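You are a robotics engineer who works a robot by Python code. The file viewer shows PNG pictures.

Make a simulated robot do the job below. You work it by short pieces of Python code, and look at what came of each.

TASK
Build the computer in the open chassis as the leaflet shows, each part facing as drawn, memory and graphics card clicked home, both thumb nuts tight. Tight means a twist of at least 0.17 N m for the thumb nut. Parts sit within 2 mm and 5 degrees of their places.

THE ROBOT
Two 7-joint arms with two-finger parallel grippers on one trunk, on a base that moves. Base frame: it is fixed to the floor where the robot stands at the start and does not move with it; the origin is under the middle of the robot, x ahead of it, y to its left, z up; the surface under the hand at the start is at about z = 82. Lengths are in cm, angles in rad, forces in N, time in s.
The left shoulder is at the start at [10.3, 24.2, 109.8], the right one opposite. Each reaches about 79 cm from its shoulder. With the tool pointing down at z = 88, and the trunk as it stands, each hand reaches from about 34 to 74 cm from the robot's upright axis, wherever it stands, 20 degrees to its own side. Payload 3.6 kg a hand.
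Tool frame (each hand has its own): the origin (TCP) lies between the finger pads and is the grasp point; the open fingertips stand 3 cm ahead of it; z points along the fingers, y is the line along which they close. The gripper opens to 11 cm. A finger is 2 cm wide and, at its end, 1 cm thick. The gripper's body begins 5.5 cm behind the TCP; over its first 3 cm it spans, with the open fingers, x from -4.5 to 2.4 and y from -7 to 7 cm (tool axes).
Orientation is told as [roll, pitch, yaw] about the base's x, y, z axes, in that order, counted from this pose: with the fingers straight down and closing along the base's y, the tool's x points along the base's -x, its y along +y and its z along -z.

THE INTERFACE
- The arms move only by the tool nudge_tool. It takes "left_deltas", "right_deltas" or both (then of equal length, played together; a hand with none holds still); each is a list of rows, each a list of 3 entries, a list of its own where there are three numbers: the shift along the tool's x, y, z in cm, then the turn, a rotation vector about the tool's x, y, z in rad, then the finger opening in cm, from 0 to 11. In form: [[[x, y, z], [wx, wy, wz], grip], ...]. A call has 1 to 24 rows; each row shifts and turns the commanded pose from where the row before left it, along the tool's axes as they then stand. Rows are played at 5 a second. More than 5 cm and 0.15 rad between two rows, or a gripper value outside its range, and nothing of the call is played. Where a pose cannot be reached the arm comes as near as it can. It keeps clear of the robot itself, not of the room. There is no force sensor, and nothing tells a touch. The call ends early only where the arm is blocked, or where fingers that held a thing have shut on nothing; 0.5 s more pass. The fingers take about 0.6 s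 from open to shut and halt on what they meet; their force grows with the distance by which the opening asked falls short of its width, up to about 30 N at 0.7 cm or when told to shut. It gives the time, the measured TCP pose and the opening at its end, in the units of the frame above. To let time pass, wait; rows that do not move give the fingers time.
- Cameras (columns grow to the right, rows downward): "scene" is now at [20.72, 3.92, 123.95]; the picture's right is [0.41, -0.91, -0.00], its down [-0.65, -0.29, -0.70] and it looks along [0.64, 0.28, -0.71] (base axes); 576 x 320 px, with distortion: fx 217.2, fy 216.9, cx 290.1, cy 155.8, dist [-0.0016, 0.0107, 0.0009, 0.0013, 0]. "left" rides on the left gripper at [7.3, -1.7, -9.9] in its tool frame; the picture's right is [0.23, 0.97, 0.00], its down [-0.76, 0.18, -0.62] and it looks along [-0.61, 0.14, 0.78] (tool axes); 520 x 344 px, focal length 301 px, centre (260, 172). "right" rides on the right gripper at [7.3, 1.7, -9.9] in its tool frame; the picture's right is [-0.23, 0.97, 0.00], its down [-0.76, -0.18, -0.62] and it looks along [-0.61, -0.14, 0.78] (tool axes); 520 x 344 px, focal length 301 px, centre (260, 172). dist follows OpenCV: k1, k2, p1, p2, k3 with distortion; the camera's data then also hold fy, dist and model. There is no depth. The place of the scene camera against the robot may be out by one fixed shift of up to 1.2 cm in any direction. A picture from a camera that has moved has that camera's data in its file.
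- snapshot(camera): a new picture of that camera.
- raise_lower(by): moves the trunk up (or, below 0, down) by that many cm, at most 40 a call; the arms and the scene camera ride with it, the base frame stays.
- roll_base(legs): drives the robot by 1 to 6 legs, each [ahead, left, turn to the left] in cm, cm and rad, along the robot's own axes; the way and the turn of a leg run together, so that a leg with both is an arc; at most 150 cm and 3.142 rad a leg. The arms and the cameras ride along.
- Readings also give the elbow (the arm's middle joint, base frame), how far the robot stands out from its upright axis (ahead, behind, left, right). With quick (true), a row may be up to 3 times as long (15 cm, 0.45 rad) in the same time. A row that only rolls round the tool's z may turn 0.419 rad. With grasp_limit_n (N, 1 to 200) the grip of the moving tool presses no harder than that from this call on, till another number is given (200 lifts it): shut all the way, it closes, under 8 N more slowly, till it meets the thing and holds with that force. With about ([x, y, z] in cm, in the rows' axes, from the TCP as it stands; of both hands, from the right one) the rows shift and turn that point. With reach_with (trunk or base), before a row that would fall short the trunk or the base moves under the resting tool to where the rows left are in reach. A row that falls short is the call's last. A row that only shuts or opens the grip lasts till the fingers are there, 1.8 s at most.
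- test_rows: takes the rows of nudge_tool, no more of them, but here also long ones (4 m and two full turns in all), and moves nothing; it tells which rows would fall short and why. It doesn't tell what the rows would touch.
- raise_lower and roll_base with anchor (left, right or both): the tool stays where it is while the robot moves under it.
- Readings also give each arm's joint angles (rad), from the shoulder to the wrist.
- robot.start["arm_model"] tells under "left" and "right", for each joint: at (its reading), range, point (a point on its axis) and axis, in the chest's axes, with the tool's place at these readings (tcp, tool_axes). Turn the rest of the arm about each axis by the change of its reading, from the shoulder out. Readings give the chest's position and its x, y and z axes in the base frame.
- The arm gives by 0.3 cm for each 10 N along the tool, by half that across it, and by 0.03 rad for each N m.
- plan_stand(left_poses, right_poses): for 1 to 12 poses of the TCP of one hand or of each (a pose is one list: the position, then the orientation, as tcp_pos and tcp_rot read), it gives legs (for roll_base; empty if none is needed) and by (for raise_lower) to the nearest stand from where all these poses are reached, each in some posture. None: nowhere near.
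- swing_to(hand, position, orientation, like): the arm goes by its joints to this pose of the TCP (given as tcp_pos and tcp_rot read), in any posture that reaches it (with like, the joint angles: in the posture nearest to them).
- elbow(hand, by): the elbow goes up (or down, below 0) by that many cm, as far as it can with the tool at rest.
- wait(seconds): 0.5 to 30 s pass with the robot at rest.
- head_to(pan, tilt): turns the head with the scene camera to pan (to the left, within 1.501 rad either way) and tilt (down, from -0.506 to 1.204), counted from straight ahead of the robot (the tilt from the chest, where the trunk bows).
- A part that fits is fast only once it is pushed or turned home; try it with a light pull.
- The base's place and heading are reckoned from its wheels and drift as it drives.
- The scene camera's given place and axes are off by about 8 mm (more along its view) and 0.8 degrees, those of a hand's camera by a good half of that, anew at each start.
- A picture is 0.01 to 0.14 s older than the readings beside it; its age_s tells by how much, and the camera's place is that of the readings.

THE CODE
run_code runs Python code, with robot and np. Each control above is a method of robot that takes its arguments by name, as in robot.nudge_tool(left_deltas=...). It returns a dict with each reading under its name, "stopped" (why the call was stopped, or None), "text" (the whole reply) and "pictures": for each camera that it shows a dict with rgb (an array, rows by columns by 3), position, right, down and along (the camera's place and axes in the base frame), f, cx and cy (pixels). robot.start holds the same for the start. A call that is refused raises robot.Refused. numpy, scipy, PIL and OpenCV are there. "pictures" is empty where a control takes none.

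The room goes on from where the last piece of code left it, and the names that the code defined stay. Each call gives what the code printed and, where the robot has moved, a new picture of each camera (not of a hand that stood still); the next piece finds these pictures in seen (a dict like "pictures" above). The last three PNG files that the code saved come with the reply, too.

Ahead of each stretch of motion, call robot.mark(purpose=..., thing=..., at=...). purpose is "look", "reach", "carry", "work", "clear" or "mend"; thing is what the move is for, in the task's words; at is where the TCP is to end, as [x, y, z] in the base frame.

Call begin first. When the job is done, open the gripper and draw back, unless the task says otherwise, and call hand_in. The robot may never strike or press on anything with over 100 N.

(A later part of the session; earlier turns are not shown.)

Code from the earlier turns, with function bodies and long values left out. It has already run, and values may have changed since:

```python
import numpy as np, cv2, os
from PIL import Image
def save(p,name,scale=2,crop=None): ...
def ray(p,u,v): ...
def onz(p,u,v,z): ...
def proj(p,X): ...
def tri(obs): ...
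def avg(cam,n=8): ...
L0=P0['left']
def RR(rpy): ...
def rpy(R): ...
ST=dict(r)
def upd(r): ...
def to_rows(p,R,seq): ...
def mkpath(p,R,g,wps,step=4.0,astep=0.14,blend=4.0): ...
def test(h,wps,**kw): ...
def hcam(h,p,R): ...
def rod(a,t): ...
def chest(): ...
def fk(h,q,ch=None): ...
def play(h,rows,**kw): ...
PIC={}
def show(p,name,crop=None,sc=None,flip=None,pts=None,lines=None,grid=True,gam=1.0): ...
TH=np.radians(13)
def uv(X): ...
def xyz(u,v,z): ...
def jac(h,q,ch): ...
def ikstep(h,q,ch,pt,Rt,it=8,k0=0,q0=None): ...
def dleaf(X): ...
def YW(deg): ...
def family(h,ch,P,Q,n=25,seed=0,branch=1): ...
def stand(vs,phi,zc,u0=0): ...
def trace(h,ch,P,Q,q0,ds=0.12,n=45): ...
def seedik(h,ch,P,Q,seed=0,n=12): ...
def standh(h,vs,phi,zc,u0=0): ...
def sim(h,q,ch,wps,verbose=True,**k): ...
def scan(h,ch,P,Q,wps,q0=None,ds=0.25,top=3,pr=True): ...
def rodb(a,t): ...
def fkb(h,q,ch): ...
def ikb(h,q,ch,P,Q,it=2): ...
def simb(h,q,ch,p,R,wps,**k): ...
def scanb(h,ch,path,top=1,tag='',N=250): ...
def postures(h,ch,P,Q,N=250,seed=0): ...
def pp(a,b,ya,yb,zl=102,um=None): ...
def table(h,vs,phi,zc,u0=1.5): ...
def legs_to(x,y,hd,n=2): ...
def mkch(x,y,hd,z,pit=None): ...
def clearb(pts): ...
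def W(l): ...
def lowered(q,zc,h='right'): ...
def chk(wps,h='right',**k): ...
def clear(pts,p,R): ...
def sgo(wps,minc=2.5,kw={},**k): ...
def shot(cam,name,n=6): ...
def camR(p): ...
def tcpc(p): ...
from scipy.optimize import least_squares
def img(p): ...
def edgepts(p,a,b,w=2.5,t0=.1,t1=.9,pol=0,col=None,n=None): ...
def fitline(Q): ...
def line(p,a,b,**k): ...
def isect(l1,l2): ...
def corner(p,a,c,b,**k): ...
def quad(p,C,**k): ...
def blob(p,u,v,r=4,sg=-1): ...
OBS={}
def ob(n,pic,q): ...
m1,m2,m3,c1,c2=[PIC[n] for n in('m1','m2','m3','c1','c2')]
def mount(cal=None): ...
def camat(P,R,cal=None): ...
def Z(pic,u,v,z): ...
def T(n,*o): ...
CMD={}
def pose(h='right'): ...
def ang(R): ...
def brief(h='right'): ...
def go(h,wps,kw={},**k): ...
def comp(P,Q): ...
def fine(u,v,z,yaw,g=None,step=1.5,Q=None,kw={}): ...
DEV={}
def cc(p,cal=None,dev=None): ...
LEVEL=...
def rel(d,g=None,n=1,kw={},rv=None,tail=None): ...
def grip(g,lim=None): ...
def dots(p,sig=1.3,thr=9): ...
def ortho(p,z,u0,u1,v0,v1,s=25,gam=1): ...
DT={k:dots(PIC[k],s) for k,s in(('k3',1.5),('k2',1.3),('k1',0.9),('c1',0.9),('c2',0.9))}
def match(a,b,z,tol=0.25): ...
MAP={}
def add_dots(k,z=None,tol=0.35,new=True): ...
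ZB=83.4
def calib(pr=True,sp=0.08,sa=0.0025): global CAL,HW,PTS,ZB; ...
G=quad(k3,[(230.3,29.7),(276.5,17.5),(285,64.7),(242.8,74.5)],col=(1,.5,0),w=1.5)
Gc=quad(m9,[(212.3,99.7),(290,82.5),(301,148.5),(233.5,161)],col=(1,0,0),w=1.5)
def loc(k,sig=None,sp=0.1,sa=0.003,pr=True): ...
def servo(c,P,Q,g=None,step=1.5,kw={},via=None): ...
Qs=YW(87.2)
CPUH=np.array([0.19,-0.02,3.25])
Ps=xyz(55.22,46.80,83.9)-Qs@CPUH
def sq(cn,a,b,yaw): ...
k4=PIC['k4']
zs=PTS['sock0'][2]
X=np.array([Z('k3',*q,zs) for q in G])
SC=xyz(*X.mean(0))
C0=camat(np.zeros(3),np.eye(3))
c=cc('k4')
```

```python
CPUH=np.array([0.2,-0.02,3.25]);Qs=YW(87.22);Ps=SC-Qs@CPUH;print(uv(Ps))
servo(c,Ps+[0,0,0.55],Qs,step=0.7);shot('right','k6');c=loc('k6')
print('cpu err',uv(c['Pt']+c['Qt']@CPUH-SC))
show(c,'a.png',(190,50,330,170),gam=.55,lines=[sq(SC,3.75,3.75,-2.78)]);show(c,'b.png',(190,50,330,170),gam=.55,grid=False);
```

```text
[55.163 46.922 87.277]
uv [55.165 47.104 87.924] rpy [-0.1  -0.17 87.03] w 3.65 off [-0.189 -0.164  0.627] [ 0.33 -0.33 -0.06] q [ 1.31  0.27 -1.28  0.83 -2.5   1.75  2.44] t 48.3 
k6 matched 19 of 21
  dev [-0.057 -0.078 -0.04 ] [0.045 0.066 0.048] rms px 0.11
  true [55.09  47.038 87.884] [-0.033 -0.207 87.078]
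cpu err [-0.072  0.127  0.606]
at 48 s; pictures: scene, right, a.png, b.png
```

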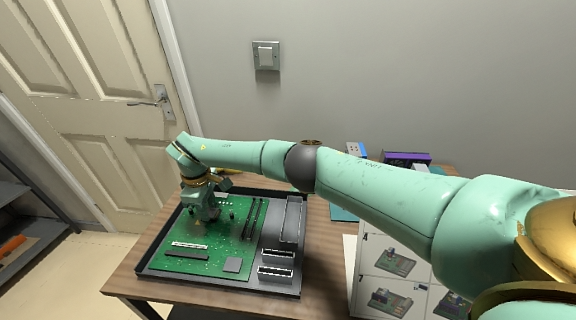

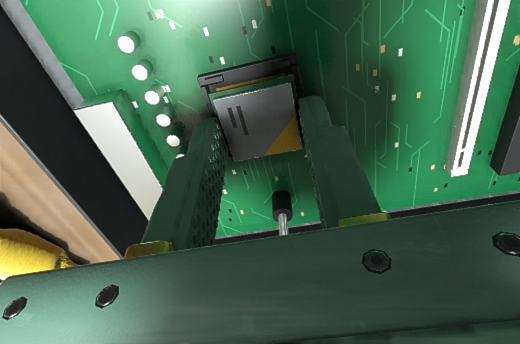

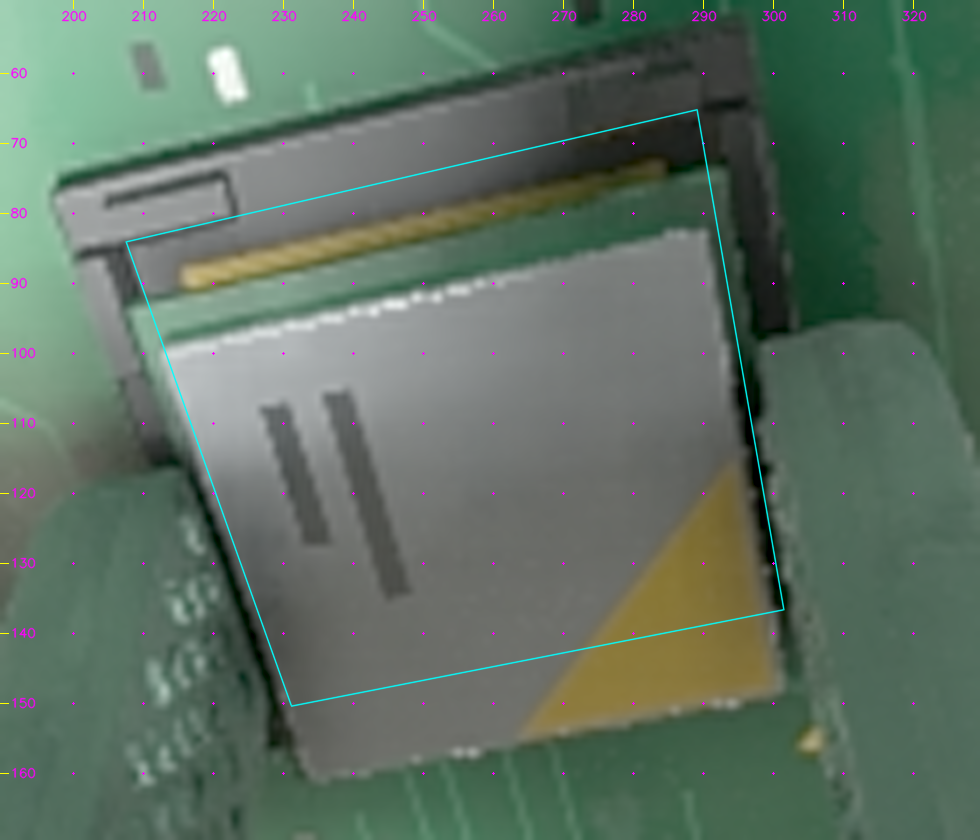

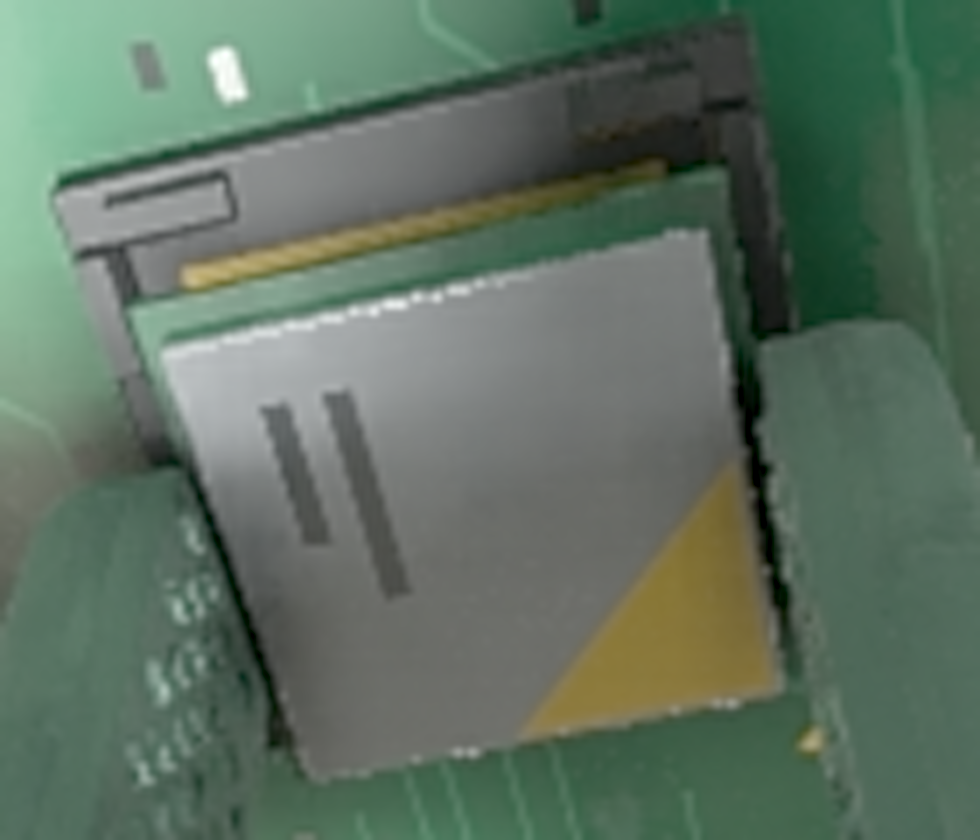

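```python
servo(c,Ps+[0,0,0.3],Qs,step=0.7);shot('right','k7');c=loc('k7')
print('cpu err',uv(c['Pt']+c['Qt']@CPUH-SC))
show(c,'a.png',(190,50,330,170),gam=.55,lines=[sq(SC,3.75,3.75,-2.78)]);
```

```text
uv [55.072 47.076 87.673] rpy [-0.09  0.23 86.99] w 3.65 off [-0.356 -0.076  0.683] [ 0.14 -0.35 -0.24] q [ 1.31  0.26 -1.28  0.81 -2.5   1.75  2.44] t 48.9 
k7 matched 20 of 21
  dev [ 0.044 -0.085 -0.083] [-0.023 -0.054  0.077] rms px 0.19
  true [55.129 46.985 87.59 ] [-0.147  0.25  87.067]
cpu err [-0.027  0.048  0.314]
at 49 s; pictures: scene, right, a.png
```

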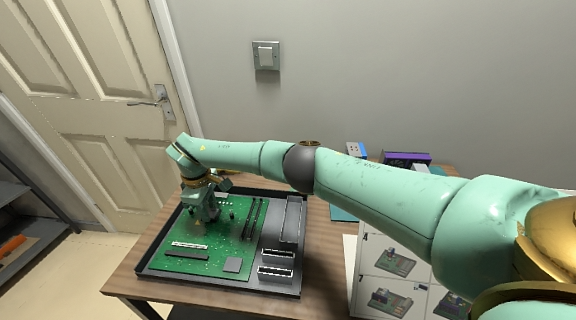

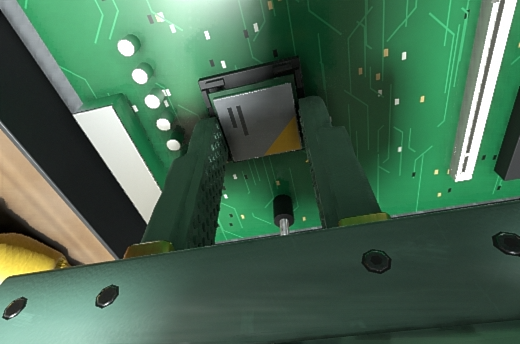

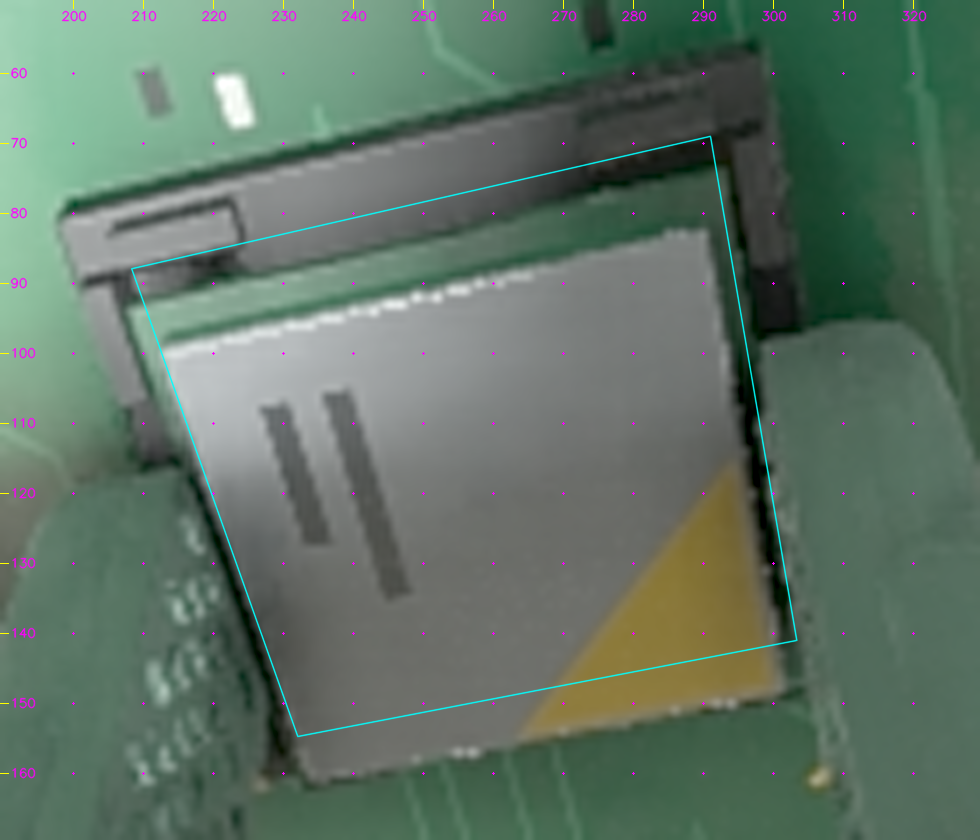

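```python
servo(c,Ps+[0,0,-0.03],Qs,step=0.2);shot('right','k8');c=loc('k8')
print('cpu err',uv(c['Pt']+c['Qt']@CPUH-SC))
show(c,'a.png',(190,50,330,170),gam=.55,lines=[sq(SC,3.75,3.75,-2.78)]);show(c,'b.png',(190,50,330,170),gam=.55,grid=False);
```

```text
uv [55.228 46.964 87.342] rpy [ 0.03 -0.33 87.55] w 3.65 off [-0.233 -0.125  0.694] [ 0.46 -0.38  0.17] q [ 1.3   0.27 -1.28  0.83 -2.5   1.74  2.44] t 49.5 
k8 matched 20 of 23
  dev [-0.059 -0.109  0.007] [ 0.011 -0.077  0.051] rms px 0.21
  true [55.189 46.858 87.349] [-0.044 -0.349 87.605]
cpu err [ 0.03  -0.045  0.071]
at 50 s; pictures: scene, a.png, b.png
```

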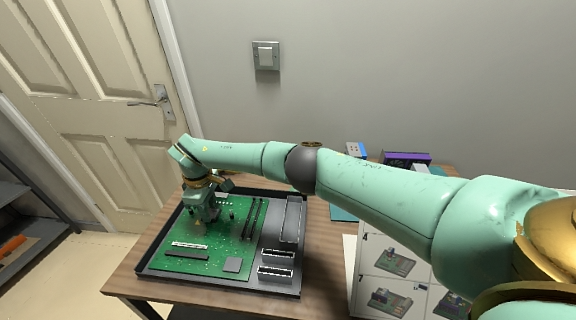

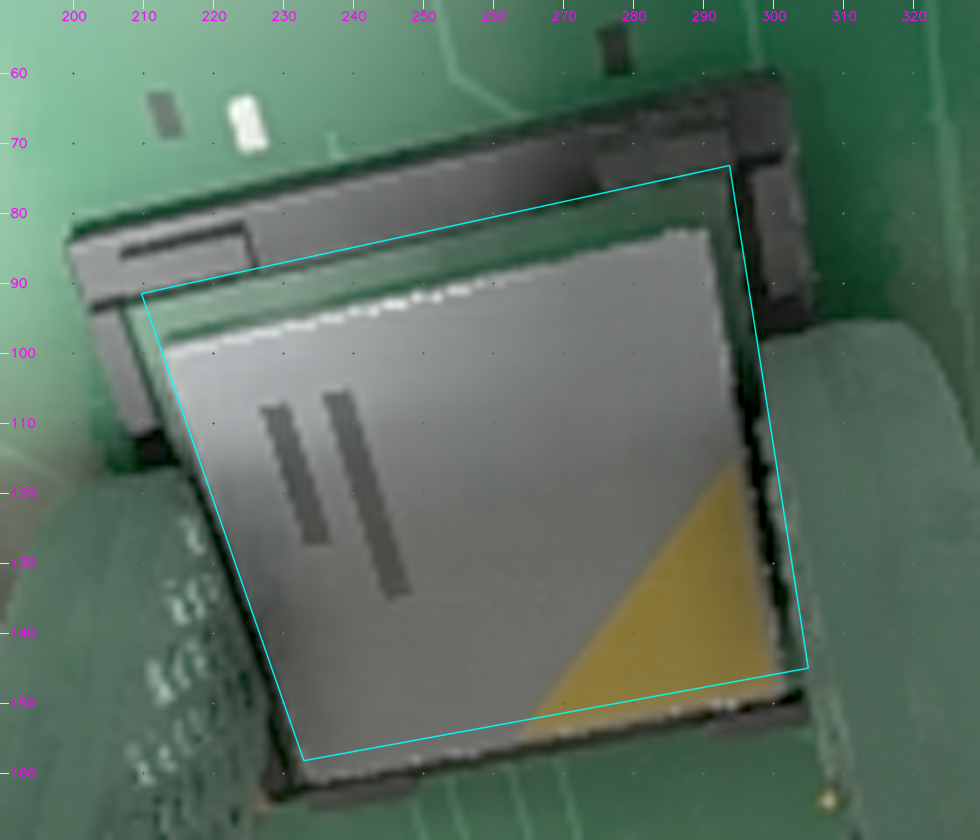

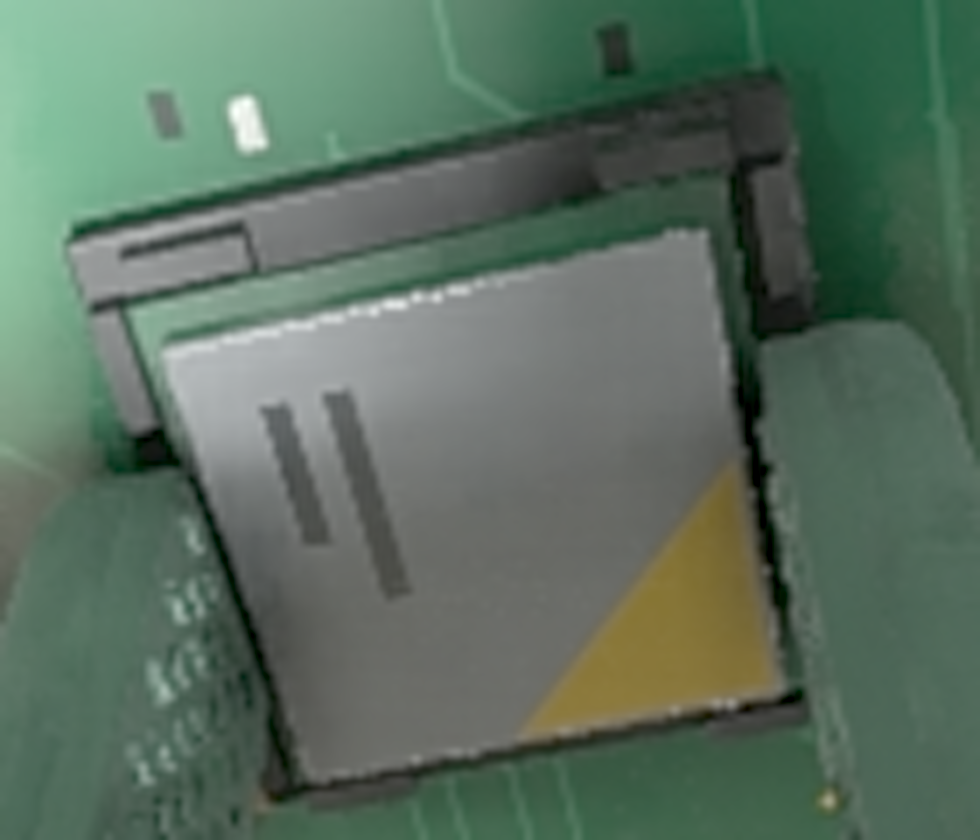

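```python
robot.mark(purpose="clear",thing="processor",at=(Ps+[0,0,8]).tolist())
grip(4.7);shot('right','k9');c=loc('k9')
show(c,'a.png',(190,50,330,170),gam=.55,lines=[sq(SC+[0,0,.5],3.4,3.4,-2.78)])
p,R=CMD['right'];go('right',[(p+[0,0,2],None,None,1.5),(p+xyz(0,-1,8),None,7,3.5)]);shot('right','k10');c=loc('k10')
show(c,'b.png',(200,10,330,120),gam=.55,lines=[sq(SC+[0,0,.5],3.4,3.4,-2.78)]);
```

```text
uv [55.237 46.803 87.169] rpy [ 0.01 -0.3  87.48] w 4.7 off [-0.224 -0.286  0.521] [ 0.42 -0.41  0.09] q [ 1.3   0.27 -1.28  0.83 -2.5   1.73  2.44] t 50.1 
k9 matched 21 of 23
  dev [ 0.017 -0.048 -0.022] [ 0.044 -0.055  0.09 ] rms px 0.18
  true [55.268 46.766 87.147] [-0.043 -0.351 87.569]
uv [55.222 46.08  95.029] rpy [ 0.14  0.13 87.58] w 6.93 off [-0.24  -0.009  0.382] [-0.01 -0.25  0.2 ] q [ 1.43  0.37 -1.31  1.02 -2.48  1.92  2.44] t 51.4 
k10 matched 24 of 29
  dev [ 0.024 -0.103  0.069] [-0.07  -0.021 -0.002] rms px 0.12
  true [55.251 45.958 95.098] [ 0.119  0.201 87.579]
at 51 s; pictures: scene, right, a.png, b.png
```

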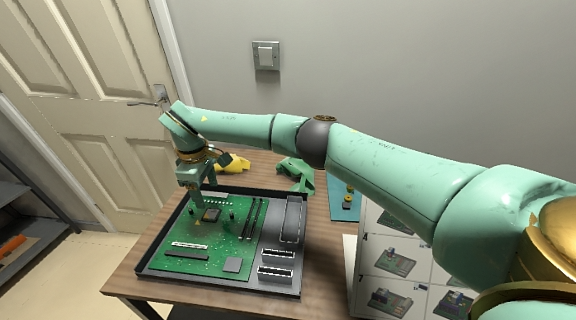

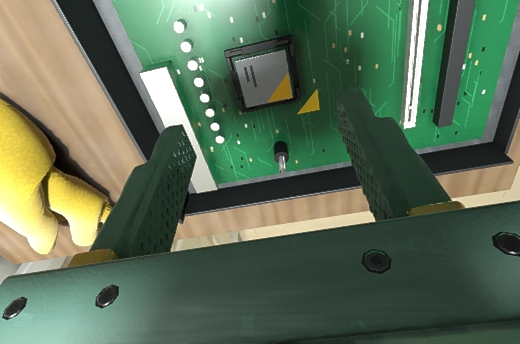

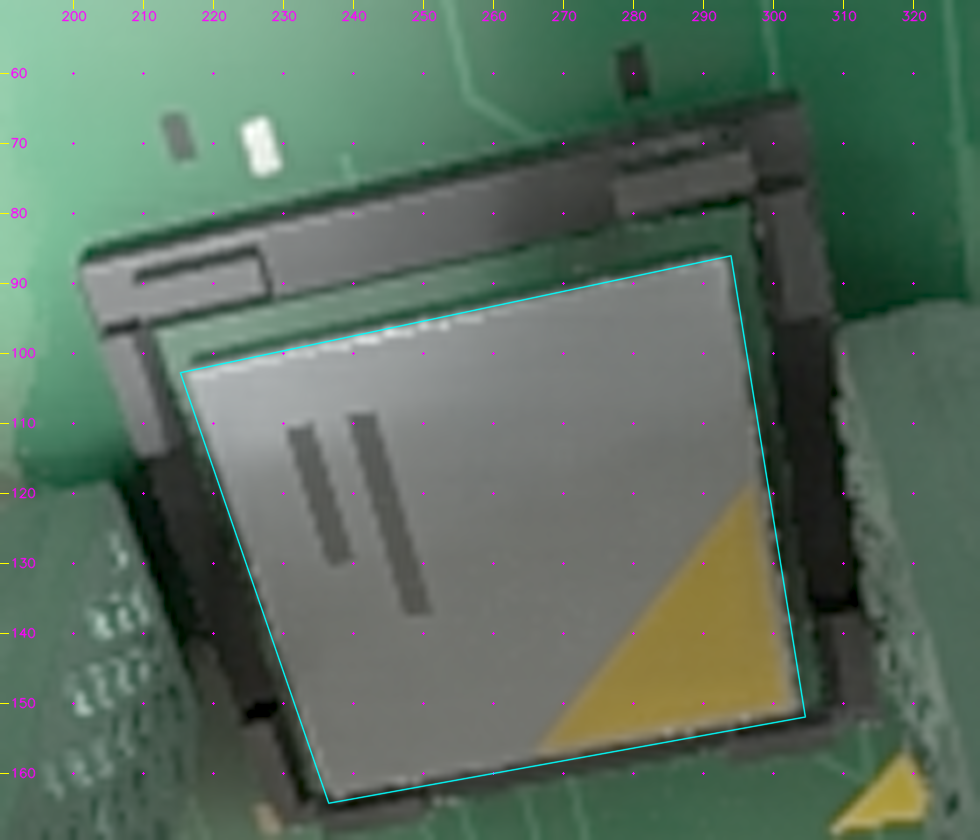

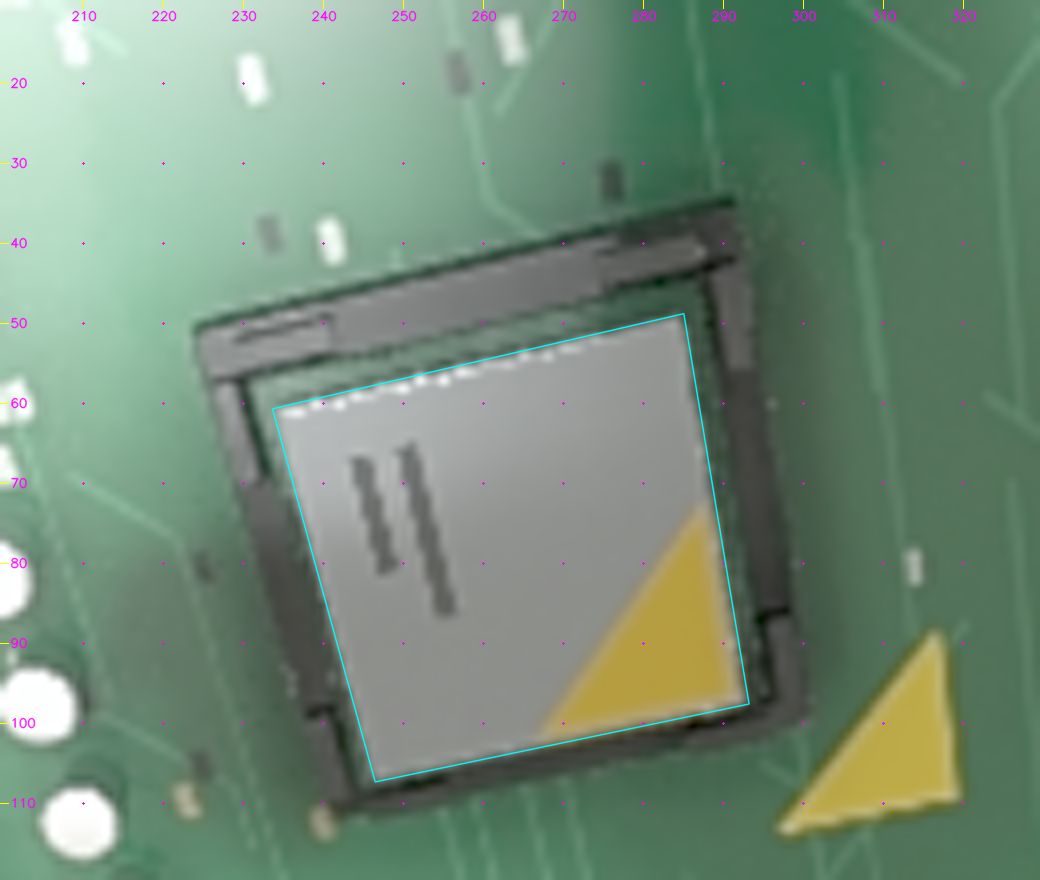

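```python
show(m2,'a.png',(165,65,320,145),gam=.6);show(m1,'b.png',(135,150,245,245),gam=.6)
o1=show(c1,None,(195,170,290,250),8,gam=.7);o2=show(L0,None,(400,85,495,185),6,gam=.7)
o=np.zeros((640,o1.shape[1]+o2.shape[1],3),np.uint8);o[:,:o1.shape[1]]=o1;o[:600,o1.shape[1]:]=o2;Image.fromarray(o).save('c.png')
calib(False)
```

```text
cal [-0.374 -0.14   0.564] [ 0.065  0.053 -0.046] [0.96  0.046] sd [0.028 0.025 0.036] [0.086 0.091 0.069] med px 0.04924757342251951 ZB 83.554 0.067 [ 0.008 -0.01 ]
at 51 s; pictures: a.png, b.png, c.png
```

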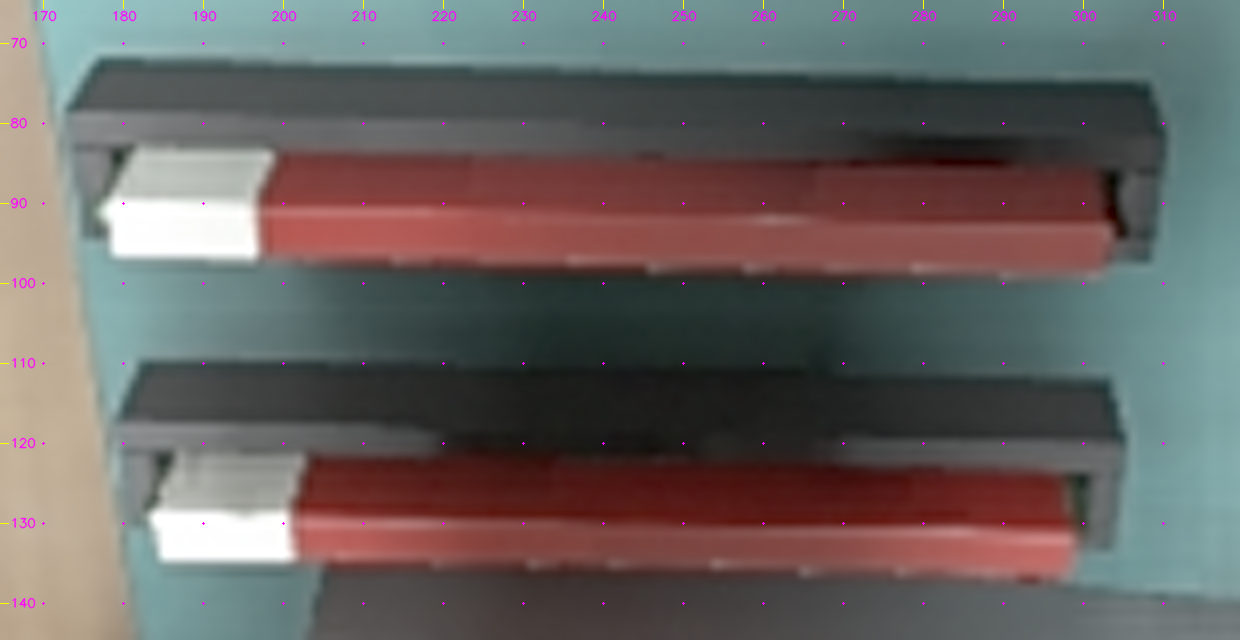

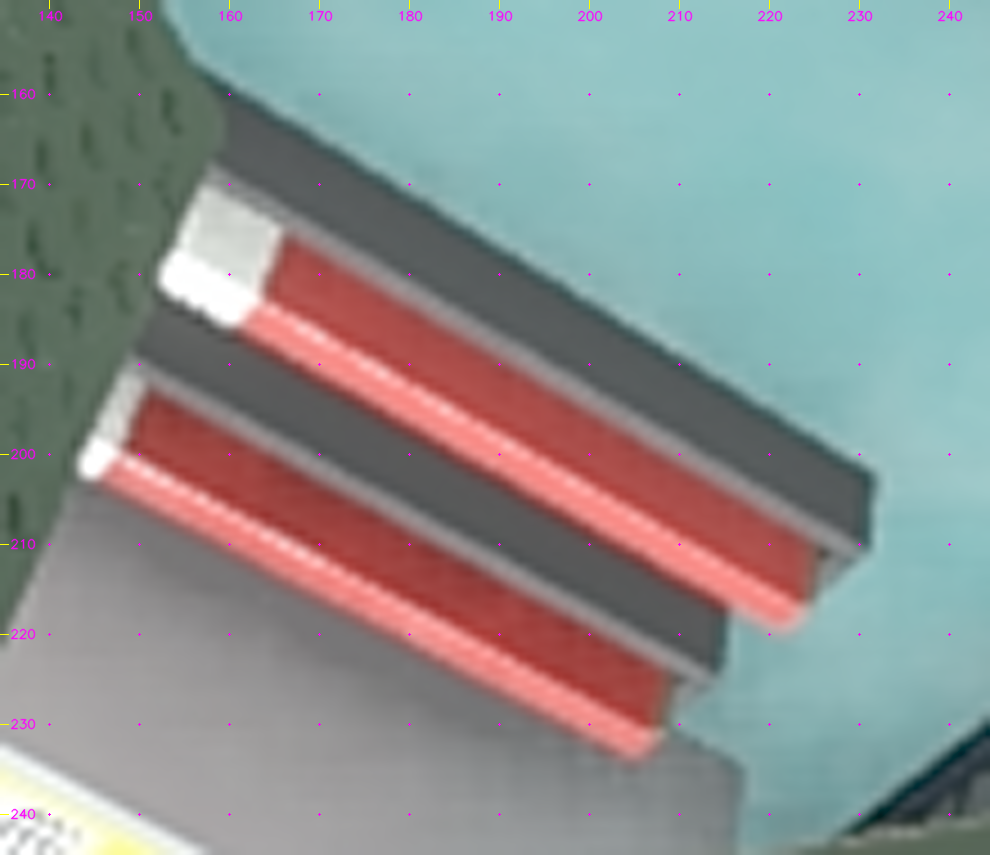

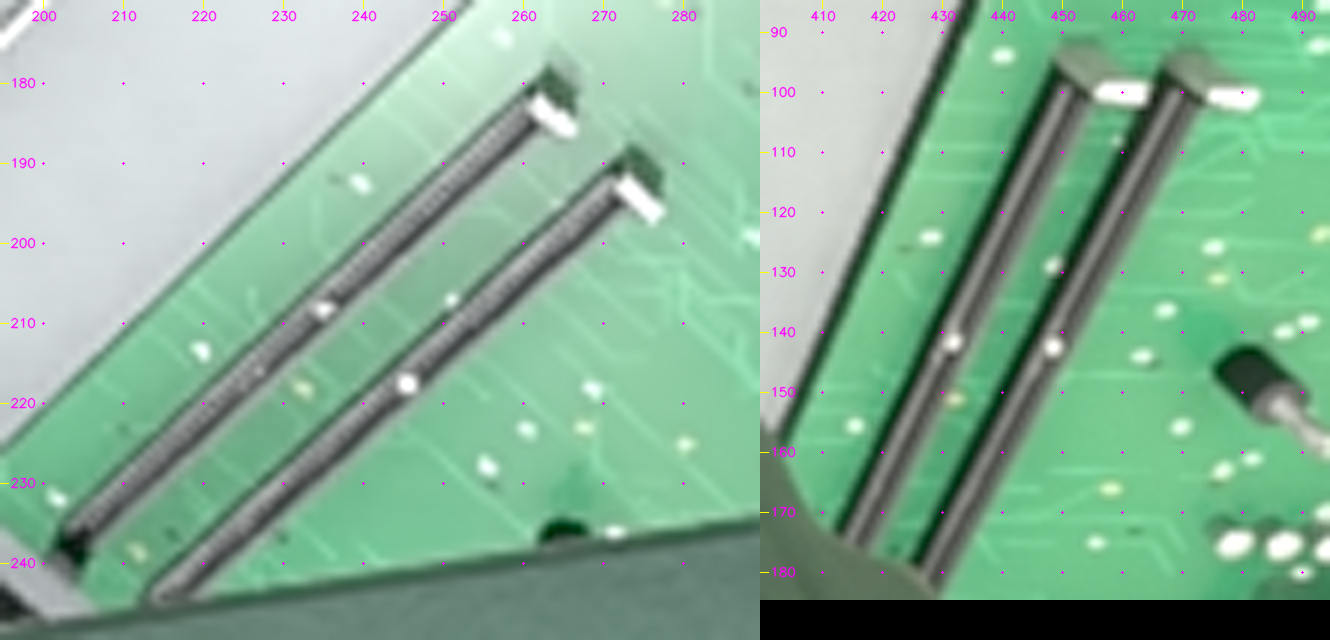

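```python
T('r1 far',('m2',303.7,95.7),('m1',223.3,218.5));T('r1 white',('m2',197,93.7),('m1',162,184.5))
T('r2 far',('m2',299,133.8),('m1',206.8,232.5));T('r2 white',('m2',201,131.7),('m1',147,201),('m3',112.5,16))
print(Z('m2',177.7,93.2,85.9),Z('m2',184,131.3,85.9))
T('holder1 far',('m2',310.3,81),('m1',231.2,210.7))
print('slots',Z('c1',235,208,84),Z('c1',245.5,217.5,84),Z('c1',263.8,184,85),Z('c1',274.5,194.3,85))
def rampath(a,b,y1,y2): return [(*a,y1),(a[0],a[1],96,y1),(a[0]-1,a[1]+6,101,y1),(60,20,102,(y1+y2)/2),(b[0],b[1],97,y2),(*b,y2)]
bx,by,bh=ST['robot x, y, heading']
for du,dv,dh,zc in((0,0,0,128),(0,0,0,132),(0,0,0,135),(0,7,0,128),(0,7,0,132),(0,7,-0.25,130),(0,12,0,130)):
    b=np.array([bx,by,0])+xyz(du,dv,0)
    for y in(180,0): scanb('right',mkch(b[0],b[1],bh+dh,zc),rampath((65.5,-8,87.8),(55,35,89),y,y-3),1,str((du,dv,dh,zc,y)))
```

```text
r1 far [71.641 -7.975 85.881] [[0.1, -0.1], [-0.1, 0.0]]
r1 white [60.693 -8.019 86.096] [[0.2, -0.2], [-0.2, 0.1]]
r2 far [ 71.7   -12.545  85.84 ] [[0.3, -0.3], [-0.3, 0.1]]
r2 white [ 60.707 -12.478  86.073] [[0.2, -0.5], [-0.6, 0.3], [0.4, -0.3]]
[58.657 -8.138 85.9  ] [ 58.746 -12.656  85.9  ]
holder1 far [72.352 -6.987 84.427] [[-0.1, 0.1], [0.1, -0.0]]
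slots [53.997 33.669 84.   ] [54.131 35.91  84.   ] [47.652 34.041 85.   ] [47.799 36.259 85.   ]
(0, 0, 0, 128, 180) C6.8 M0.25 E0.0 D0.11 [ 1.63  1.56 -2.32  1.4  -1.67  0.97  0.36] [ 1.41  0.63 -1.86  1.27 -2.    1.31  1.21]
(0, 0, 0, 128, 0) C7.2 M0.15 E0.0 D0.11 [ 1.68  1.56 -2.37  1.4  -1.67  0.97 -2.78] [ 1.43  0.62 -1.9   1.27 -1.97  1.29 -1.93]
(0, 0, 0, 132, 180) C8.6 M0.25 E0.0 D0.11 [ 1.4   1.4  -2.31  1.25 -1.41  0.79  0.32] [ 1.33  0.52 -1.95  1.07 -1.86  1.18  1.15]
(0, 0, 0, 132, 0) C8.5 M0.18 E0.0 D0.11 [ 1.37  1.4  -2.27  1.25 -1.43  0.8  -2.82] [ 1.31  0.52 -1.91  1.07 -1.9   1.2  -2.  ]
(0, 0, 0, 135, 180) C8.8 M0.26 E0.0 D0.11 [ 1.21  1.28 -2.25  1.11 -1.24  0.73  0.24] [ 1.25  0.42 -2.    0.86 -1.74  1.12  1.05]
(0, 0, 0, 135, 0) C8.5 M0.12 E0.0 D0.09 [ 1.08  1.3  -2.07  1.11 -1.34  0.77 -2.88] [ 1.18  0.44 -1.83  0.86 -1.91  1.2  -2.11]
(0, 7, 0, 128, 180) C6.4 M0.29 E0.0 D0.12 [ 1.55  1.64 -2.28  1.3  -1.54  0.95  0.12] [ 1.32  0.86 -1.74  1.53 -2.16  1.36  1.23]
(0, 7, 0, 128, 0) C7.4 M0.00 E18.3 D0.11 [-1.06  2.04 -0.47  1.29  0.01  0.55  2.55] [-1.15  2.57 -0.15  1.67  0.69  0.28  3.  ]
(0, 7, 0, 132, 180) C7.9 M0.35 E0.0 D0.14 [ 1.24  1.47 -2.21  1.14 -1.24  0.78  0.05] [ 1.23  0.77 -1.78  1.35 -2.1   1.25  1.2 ]
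(0, 7, 0, 132, 0) none
(0, 7, -0.25, 130, 180) C6.2 M0.25 E0.0 D0.08 [ 1.44  1.16 -2.25  1.06 -1.4   0.96  0.08] [ 1.45  0.35 -2.08  1.09 -1.76  1.16  1.06]
(0, 7, -0.25, 130, 0) none
(0, 12, 0, 130, 180) C7.2 M0.26 E0.0 D0.18 [ 1.35  1.57 -2.3   1.1  -1.17  0.83 -0.14] [ 1.21  0.97 -1.7   1.59 -2.2   1.31  1.21]
(0, 12, 0, 130, 0) C8.1 M0.00 E14.4 D0.43 [-1.06  1.68 -0.07  1.1  -0.87  0.74  2.91] [-1.15  2.57 -0.15  1.65  0.64  0.24  3.  ]
at 51 s; pictures: none, as the robot has not moved
```

```python
robot.mark(purpose="reach",thing="memory stick",at=xyz(66.7,-8,87.6).tolist())
r=upd(robot.raise_lower(by=8));CMD['right']=pose('right');brief()
def elbscan(legs,n=6,ds=0.15):
    ch=chest();q=np.array(ST['right_joint angles']);p,R,pts,_=fk('right',q,ch)
    qs=np.array([x[2] for x in trace('right',ch,p,R,q,ds,n)][1:]);ez=fkb('right',qs,ch)[2][:,3,2]-pts[3,2];o=np.argsort(ez);qs=qs[o];ez=ez[o]
    out=[f'{e:5.1f}' for e in ez]
    for l in legs:
        w=W(l);qs,C,M,E,D=simb('right',qs,ch,p,R,w);p,R=w[-1][:2]
        for i in range(len(qs)): out[i]+=f' | C{C[i]:.1f} M{M[i]:.2f} E{E[i]:.1f} D{D[i]:.2f}'
    for i in range(len(qs)): print(out[i],np.round(qs[i],2))
o1=[(59,34,101,140),(63,18,101,170),(66.7,-8,98,180),(66.7,-8,87.6,180)]
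b1=[(66.7,-8,98,180),(62,18,100,180),(56,36,97,177),(56,36,88.5,177)]
o2=[(56,36,97,177),(62,18,100,180),(66.7,-12,98,180),(66.7,-12.6,87.6,180)]
b2=[(66.7,-12,98,180),(62,18,100,180),(56,33.6,97,177),(56,33.6,88.5,177)]
elbscan([o1,b1,o2,b2])
```

```text
uv [ 55.287  45.88  103.166] rpy [ 0.28 -0.19 87.63] w 6.93 off [0. 0. 0.] [0. 0. 0.] q [ 1.44  0.32 -1.44  0.87 -2.32  1.81  2.42] t 52.9 
 -3.8 | C6.0 M0.04 E0.0 D0.09 | C0.5 M0.29 E0.0 D0.06 | C0.5 M0.29 E0.0 D0.06 | C-0.7 M0.27 E0.0 D0.06 [ 0.96  0.6  -1.14  1.22 -2.59  1.68  0.92]
 -3.1 | C7.0 M0.15 E0.0 D0.09 | C1.3 M0.37 E0.0 D0.06 | C1.3 M0.37 E0.0 D0.06 | C0.4 M0.36 E0.0 D0.06 [ 1.01  0.62 -1.24  1.22 -2.5   1.62  0.97]
 -2.4 | C7.9 M0.25 E0.0 D0.09 | C2.1 M0.45 E0.0 D0.06 | C2.1 M0.45 E0.0 D0.06 | C1.5 M0.44 E0.0 D0.06 [ 1.07  0.63 -1.34  1.22 -2.42  1.56  1.01]
 -1.6 | C8.0 M0.35 E0.0 D0.09 | C3.0 M0.53 E0.0 D0.07 | C3.0 M0.53 E0.0 D0.07 | C2.6 M0.53 E0.0 D0.07 [ 1.12  0.64 -1.44  1.22 -2.34  1.5   1.05]
 -0.8 | C8.1 M0.45 E0.0 D0.09 | C4.0 M0.61 E0.0 D0.07 | C4.0 M0.61 E0.0 D0.08 | C3.7 M0.61 E0.0 D0.08 [ 1.18  0.65 -1.54  1.22 -2.25  1.44  1.09]
  0.0 | C8.2 M0.55 E0.0 D0.09 | C4.9 M0.66 E0.0 D0.08 | C4.9 M0.55 E0.0 D0.09 | C4.7 M0.55 E0.0 D0.10 [ 1.24  0.65 -1.64  1.22 -2.17  1.38  1.12]
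  0.8 | C8.4 M0.55 E0.0 D0.09 | C5.9 M0.55 E0.0 D0.08 | C5.9 M0.42 E0.0 D0.11 | C5.8 M0.42 E0.0 D0.11 [ 1.29  0.64 -1.75  1.22 -2.09  1.32  1.15]
  1.7 | C8.5 M0.43 E0.0 D0.09 | C6.9 M0.43 E0.0 D0.09 | C6.9 M0.28 E0.0 D0.13 | C6.9 M0.28 E0.0 D0.13 [ 1.35  0.63 -1.85  1.22 -2.    1.26  1.18]
  2.5 | C8.6 M0.32 E0.0 D0.10 | C7.8 M0.32 E0.0 D0.10 | C7.8 M0.13 E0.0 D0.16 | C8.0 M0.13 E0.0 D0.16 [ 1.41  0.61 -1.96  1.22 -1.91  1.19  1.21]
  3.4 | C8.8 M0.19 E0.0 D0.12 | C8.8 M0.19 E0.0 D0.12 | C8.8 M0.00 E1.1 D0.19 | C8.8 M0.00 E0.0 D0.20 [ 1.46  0.59 -2.06  1.22 -1.82  1.14  1.22]
  4.2 | C9.0 M0.07 E0.0 D0.14 | C9.0 M0.07 E0.0 D0.14 | C8.7 M0.00 E3.9 D0.21 | C8.8 M0.00 E0.0 D0.17 [ 1.46  0.59 -2.07  1.22 -1.81  1.13  1.23]
at 53 s; pictures: scene, right, left
```

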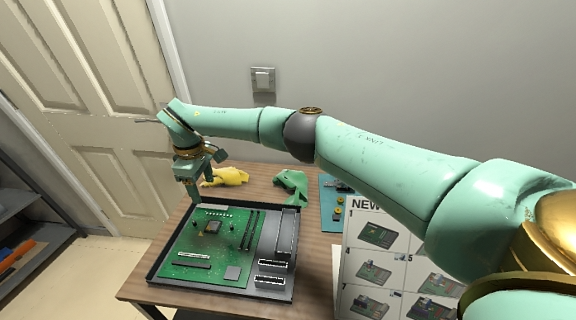

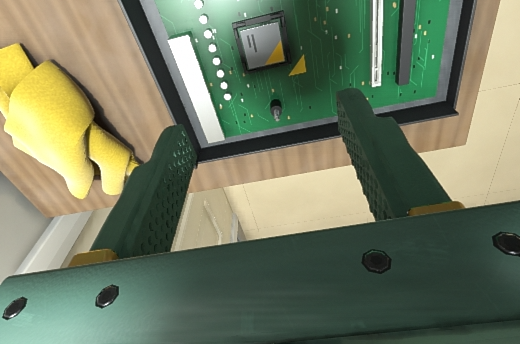

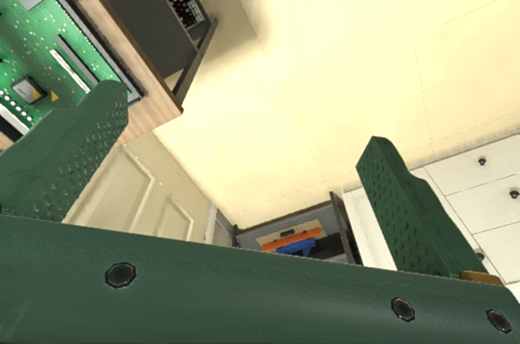

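```python
shot('right','k11');loc('k11')
for w in((58.5,33.5,97.5,160),(60,25,98,160)):
    print(proj(camat(xyz(*w[:3]),YW(w[3])),[xyz(47.7,36.3,85),xyz(47.7,34,85),xyz(62,35.6,85),xyz(62,33.3,85)]).tolist())
sgo(W([(58.5,33.5,97.5,160)]));shot('right','n1');loc('n1')
sgo(W([(60,25,98,162)]));shot('right','n2');loc('n2')
show(PIC['n1'],'a.png',(0,0,520,260),3);show(PIC['n2'],'b.png',(0,0,520,260),3);
```

```text
k11 matched 23 of 24
  dev [-0.027  0.009 -0.099] [-0.008  0.043 -0.043] rms px 0.15
  true [ 55.249  45.887 103.067] [ 0.327 -0.177 87.59 ]
[[298.34319505268127, 174.2871753634698], [320.73160226963955, 163.54075447975143], [206.39771481173716, 32.23141840653207], [233.88837321392305, 11.609909089853687]]
[[234.33711677524124, 214.2297018897301], [252.2280185758469, 205.87206865117446], [137.5616892267261, 108.31847129014095], [158.0603293222406, 93.74972834579512]]
rows 10 clear 9.6 lim 0.56 err 0.00 dq 0.12 q [ 1.38   0.73  -1.588  1.317 -2.187  1.602  1.309] elb [ 51.879   6.186 123.419]
uv [58.515 33.453 97.57 ] rpy [  0.14   0.13 160.01] w 6.93 off [ 0.015 -0.047  0.07 ] [-0.18 -0.07  0.01] q [ 1.38  0.72 -1.59  1.31 -2.18  1.6   1.31] t 55.4 
n1 matched 40 of 48
  dev [ 0.04  -0.018  0.016] [ 0.135 -0.002 -0.051] rms px 0.18
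  true [58.555 33.47  97.585] [  0.017   0.082 159.961]
rows 3 clear 9.8 lim 0.68 err 0.00 dq 0.09 q [ 1.368  0.992 -1.597  1.538 -2.175  1.57   1.248] elb [ 52.358  -1.858 124.622]
uv [59.813 25.097 98.03 ] rpy [ -0.06  -0.14 161.7 ] w 6.93 off [-0.187  0.097  0.03 ] [ 0.1   0.12 -0.3 ] q [ 1.36  0.99 -1.59  1.54 -2.18  1.57  1.26] t 56.5 
n2 matched 30 of 39
  dev [ 0.034 -0.115  0.092] [ 0.028  0.039 -0.015] rms px 0.26
  true [59.838 24.989 98.122] [ -0.073  -0.187 161.689]
at 57 s; pictures: scene, right, a.png, b.png
```

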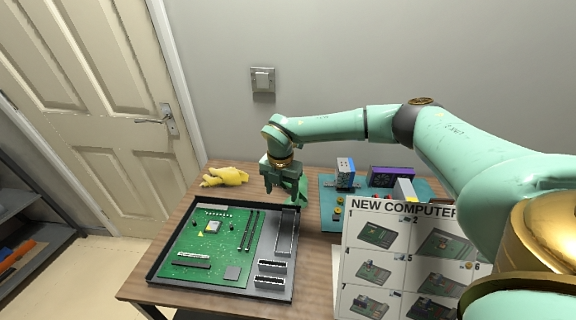

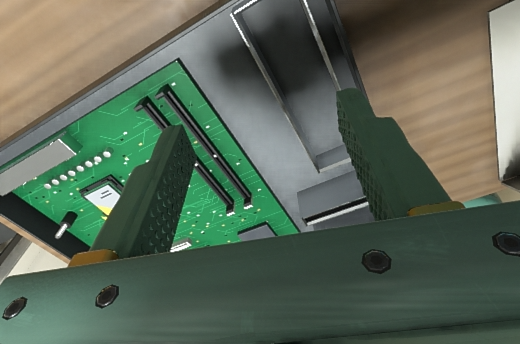

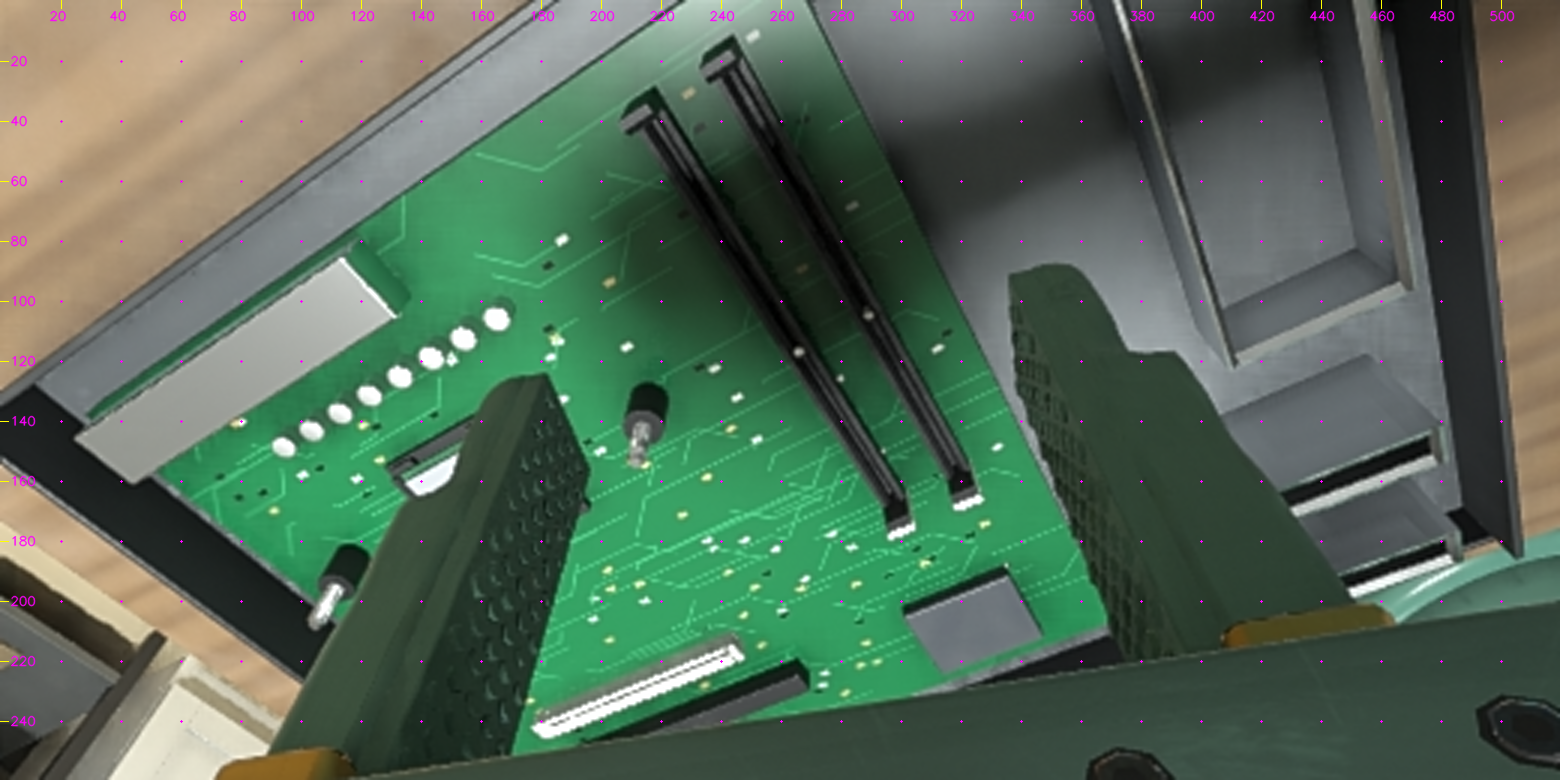

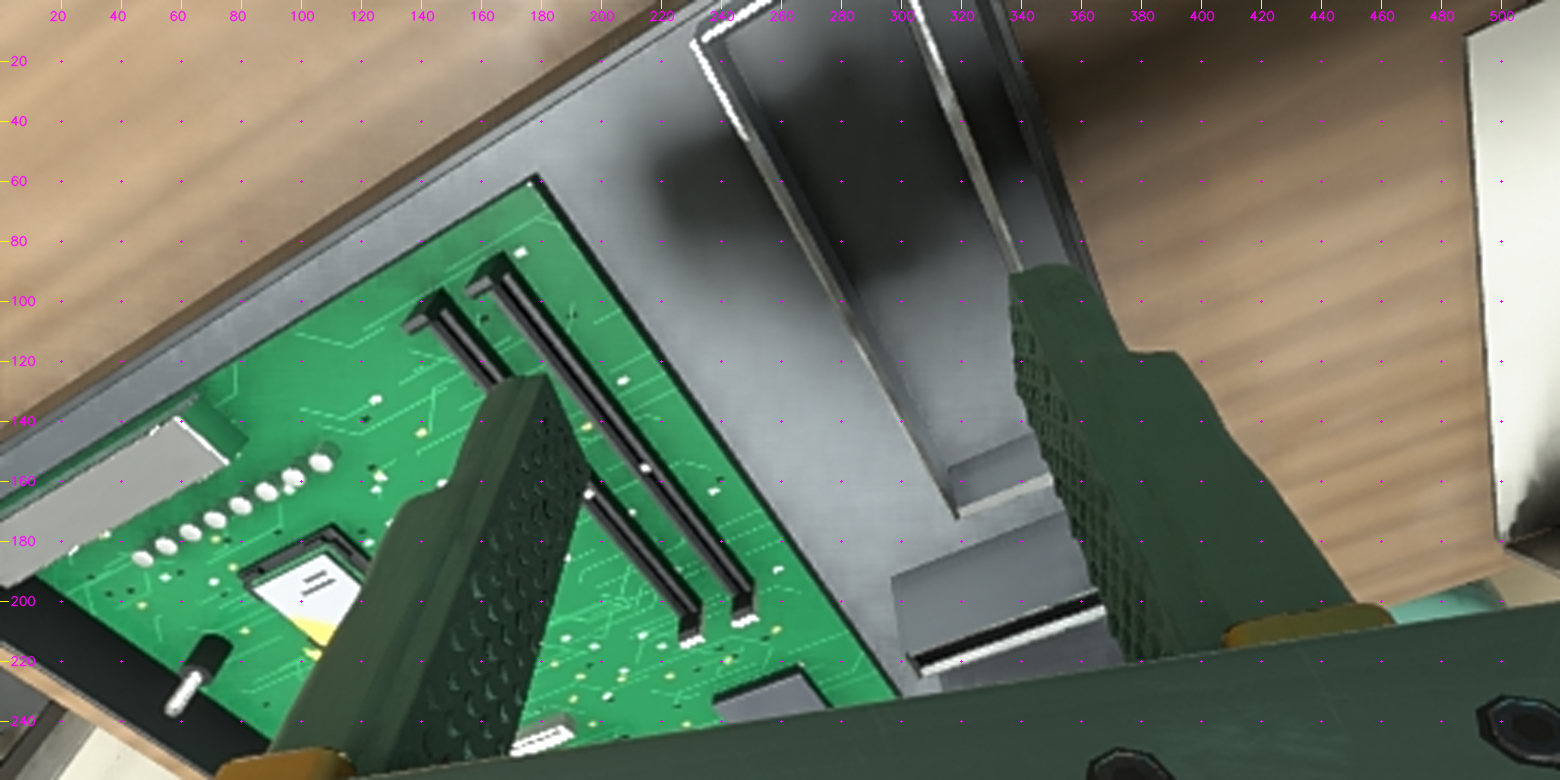

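```python
def multi(name,items,cols=2,**k):
    ims=[show(cc(p) if isinstance(p,str) else p,None,cr,sc,**k) for p,cr,sc in items]
    h=max(i.shape[0] for i in ims);w=max(i.shape[1] for i in ims);rows=(len(ims)+cols-1)//cols
    o=np.zeros((rows*(h+4),cols*(w+4),3),np.uint8)
    for j,i in enumerate(ims): y,x=(j//cols)*(h+4),(j%cols)*(w+4);o[y:y+i.shape[0],x:x+i.shape[1]]=i
    Image.fromarray(o).save(name)
n1,n2=PIC['n1'],PIC['n2']
for nm,l in(('keyA',(('n1',265.7,117),('n2',196,164),('c1',245.5,217.5))),('keyB',(('n1',289,104.7),('n2',214.7,155.7),('c1',235,208)))):
    for k,u,v in l: ob(nm,k,blob(PIC[k],u,v,2.8,1))
# keys are not on the board's plane: take them out of the map
for n in list(MAP):
    x=uv(MAP[n])
    if abs(x[0]-54)<0.8 and (abs(x[1]-33.8)<.45 or abs(x[1]-36)<.45): print('rm',n,x);OBS[n]={};MAP[n]=MAP[n]+[100,0,0]
calib(False);print(uv(PTS['keyA']),uv(PTS['keyB']))
multi('a.png',[('n1',(200,5,260,60),11),('n2',(128,78,188,133),11)],gam=.5)
multi('b.png',[('n1',(285,140,335,185),13),('n2',(212,178,262,223),13)],gam=.5)
multi('c.png',[('n1',(252,90,302,135),13),('n2',(185,135,235,180),13)],gam=.5)
```

```text
cal [-0.376 -0.128  0.564] [ 0.112  0.063 -0.039] [0.961 0.047] sd [0.024 0.021 0.034] [0.07  0.069 0.066] med px 0.05230648900270296 ZB 83.543 0.057 [ 0.021 -0.044]
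[54.052 35.871 84.153] [53.939 33.669 84.151]
at 57 s; pictures: a.png, b.png, c.png
```

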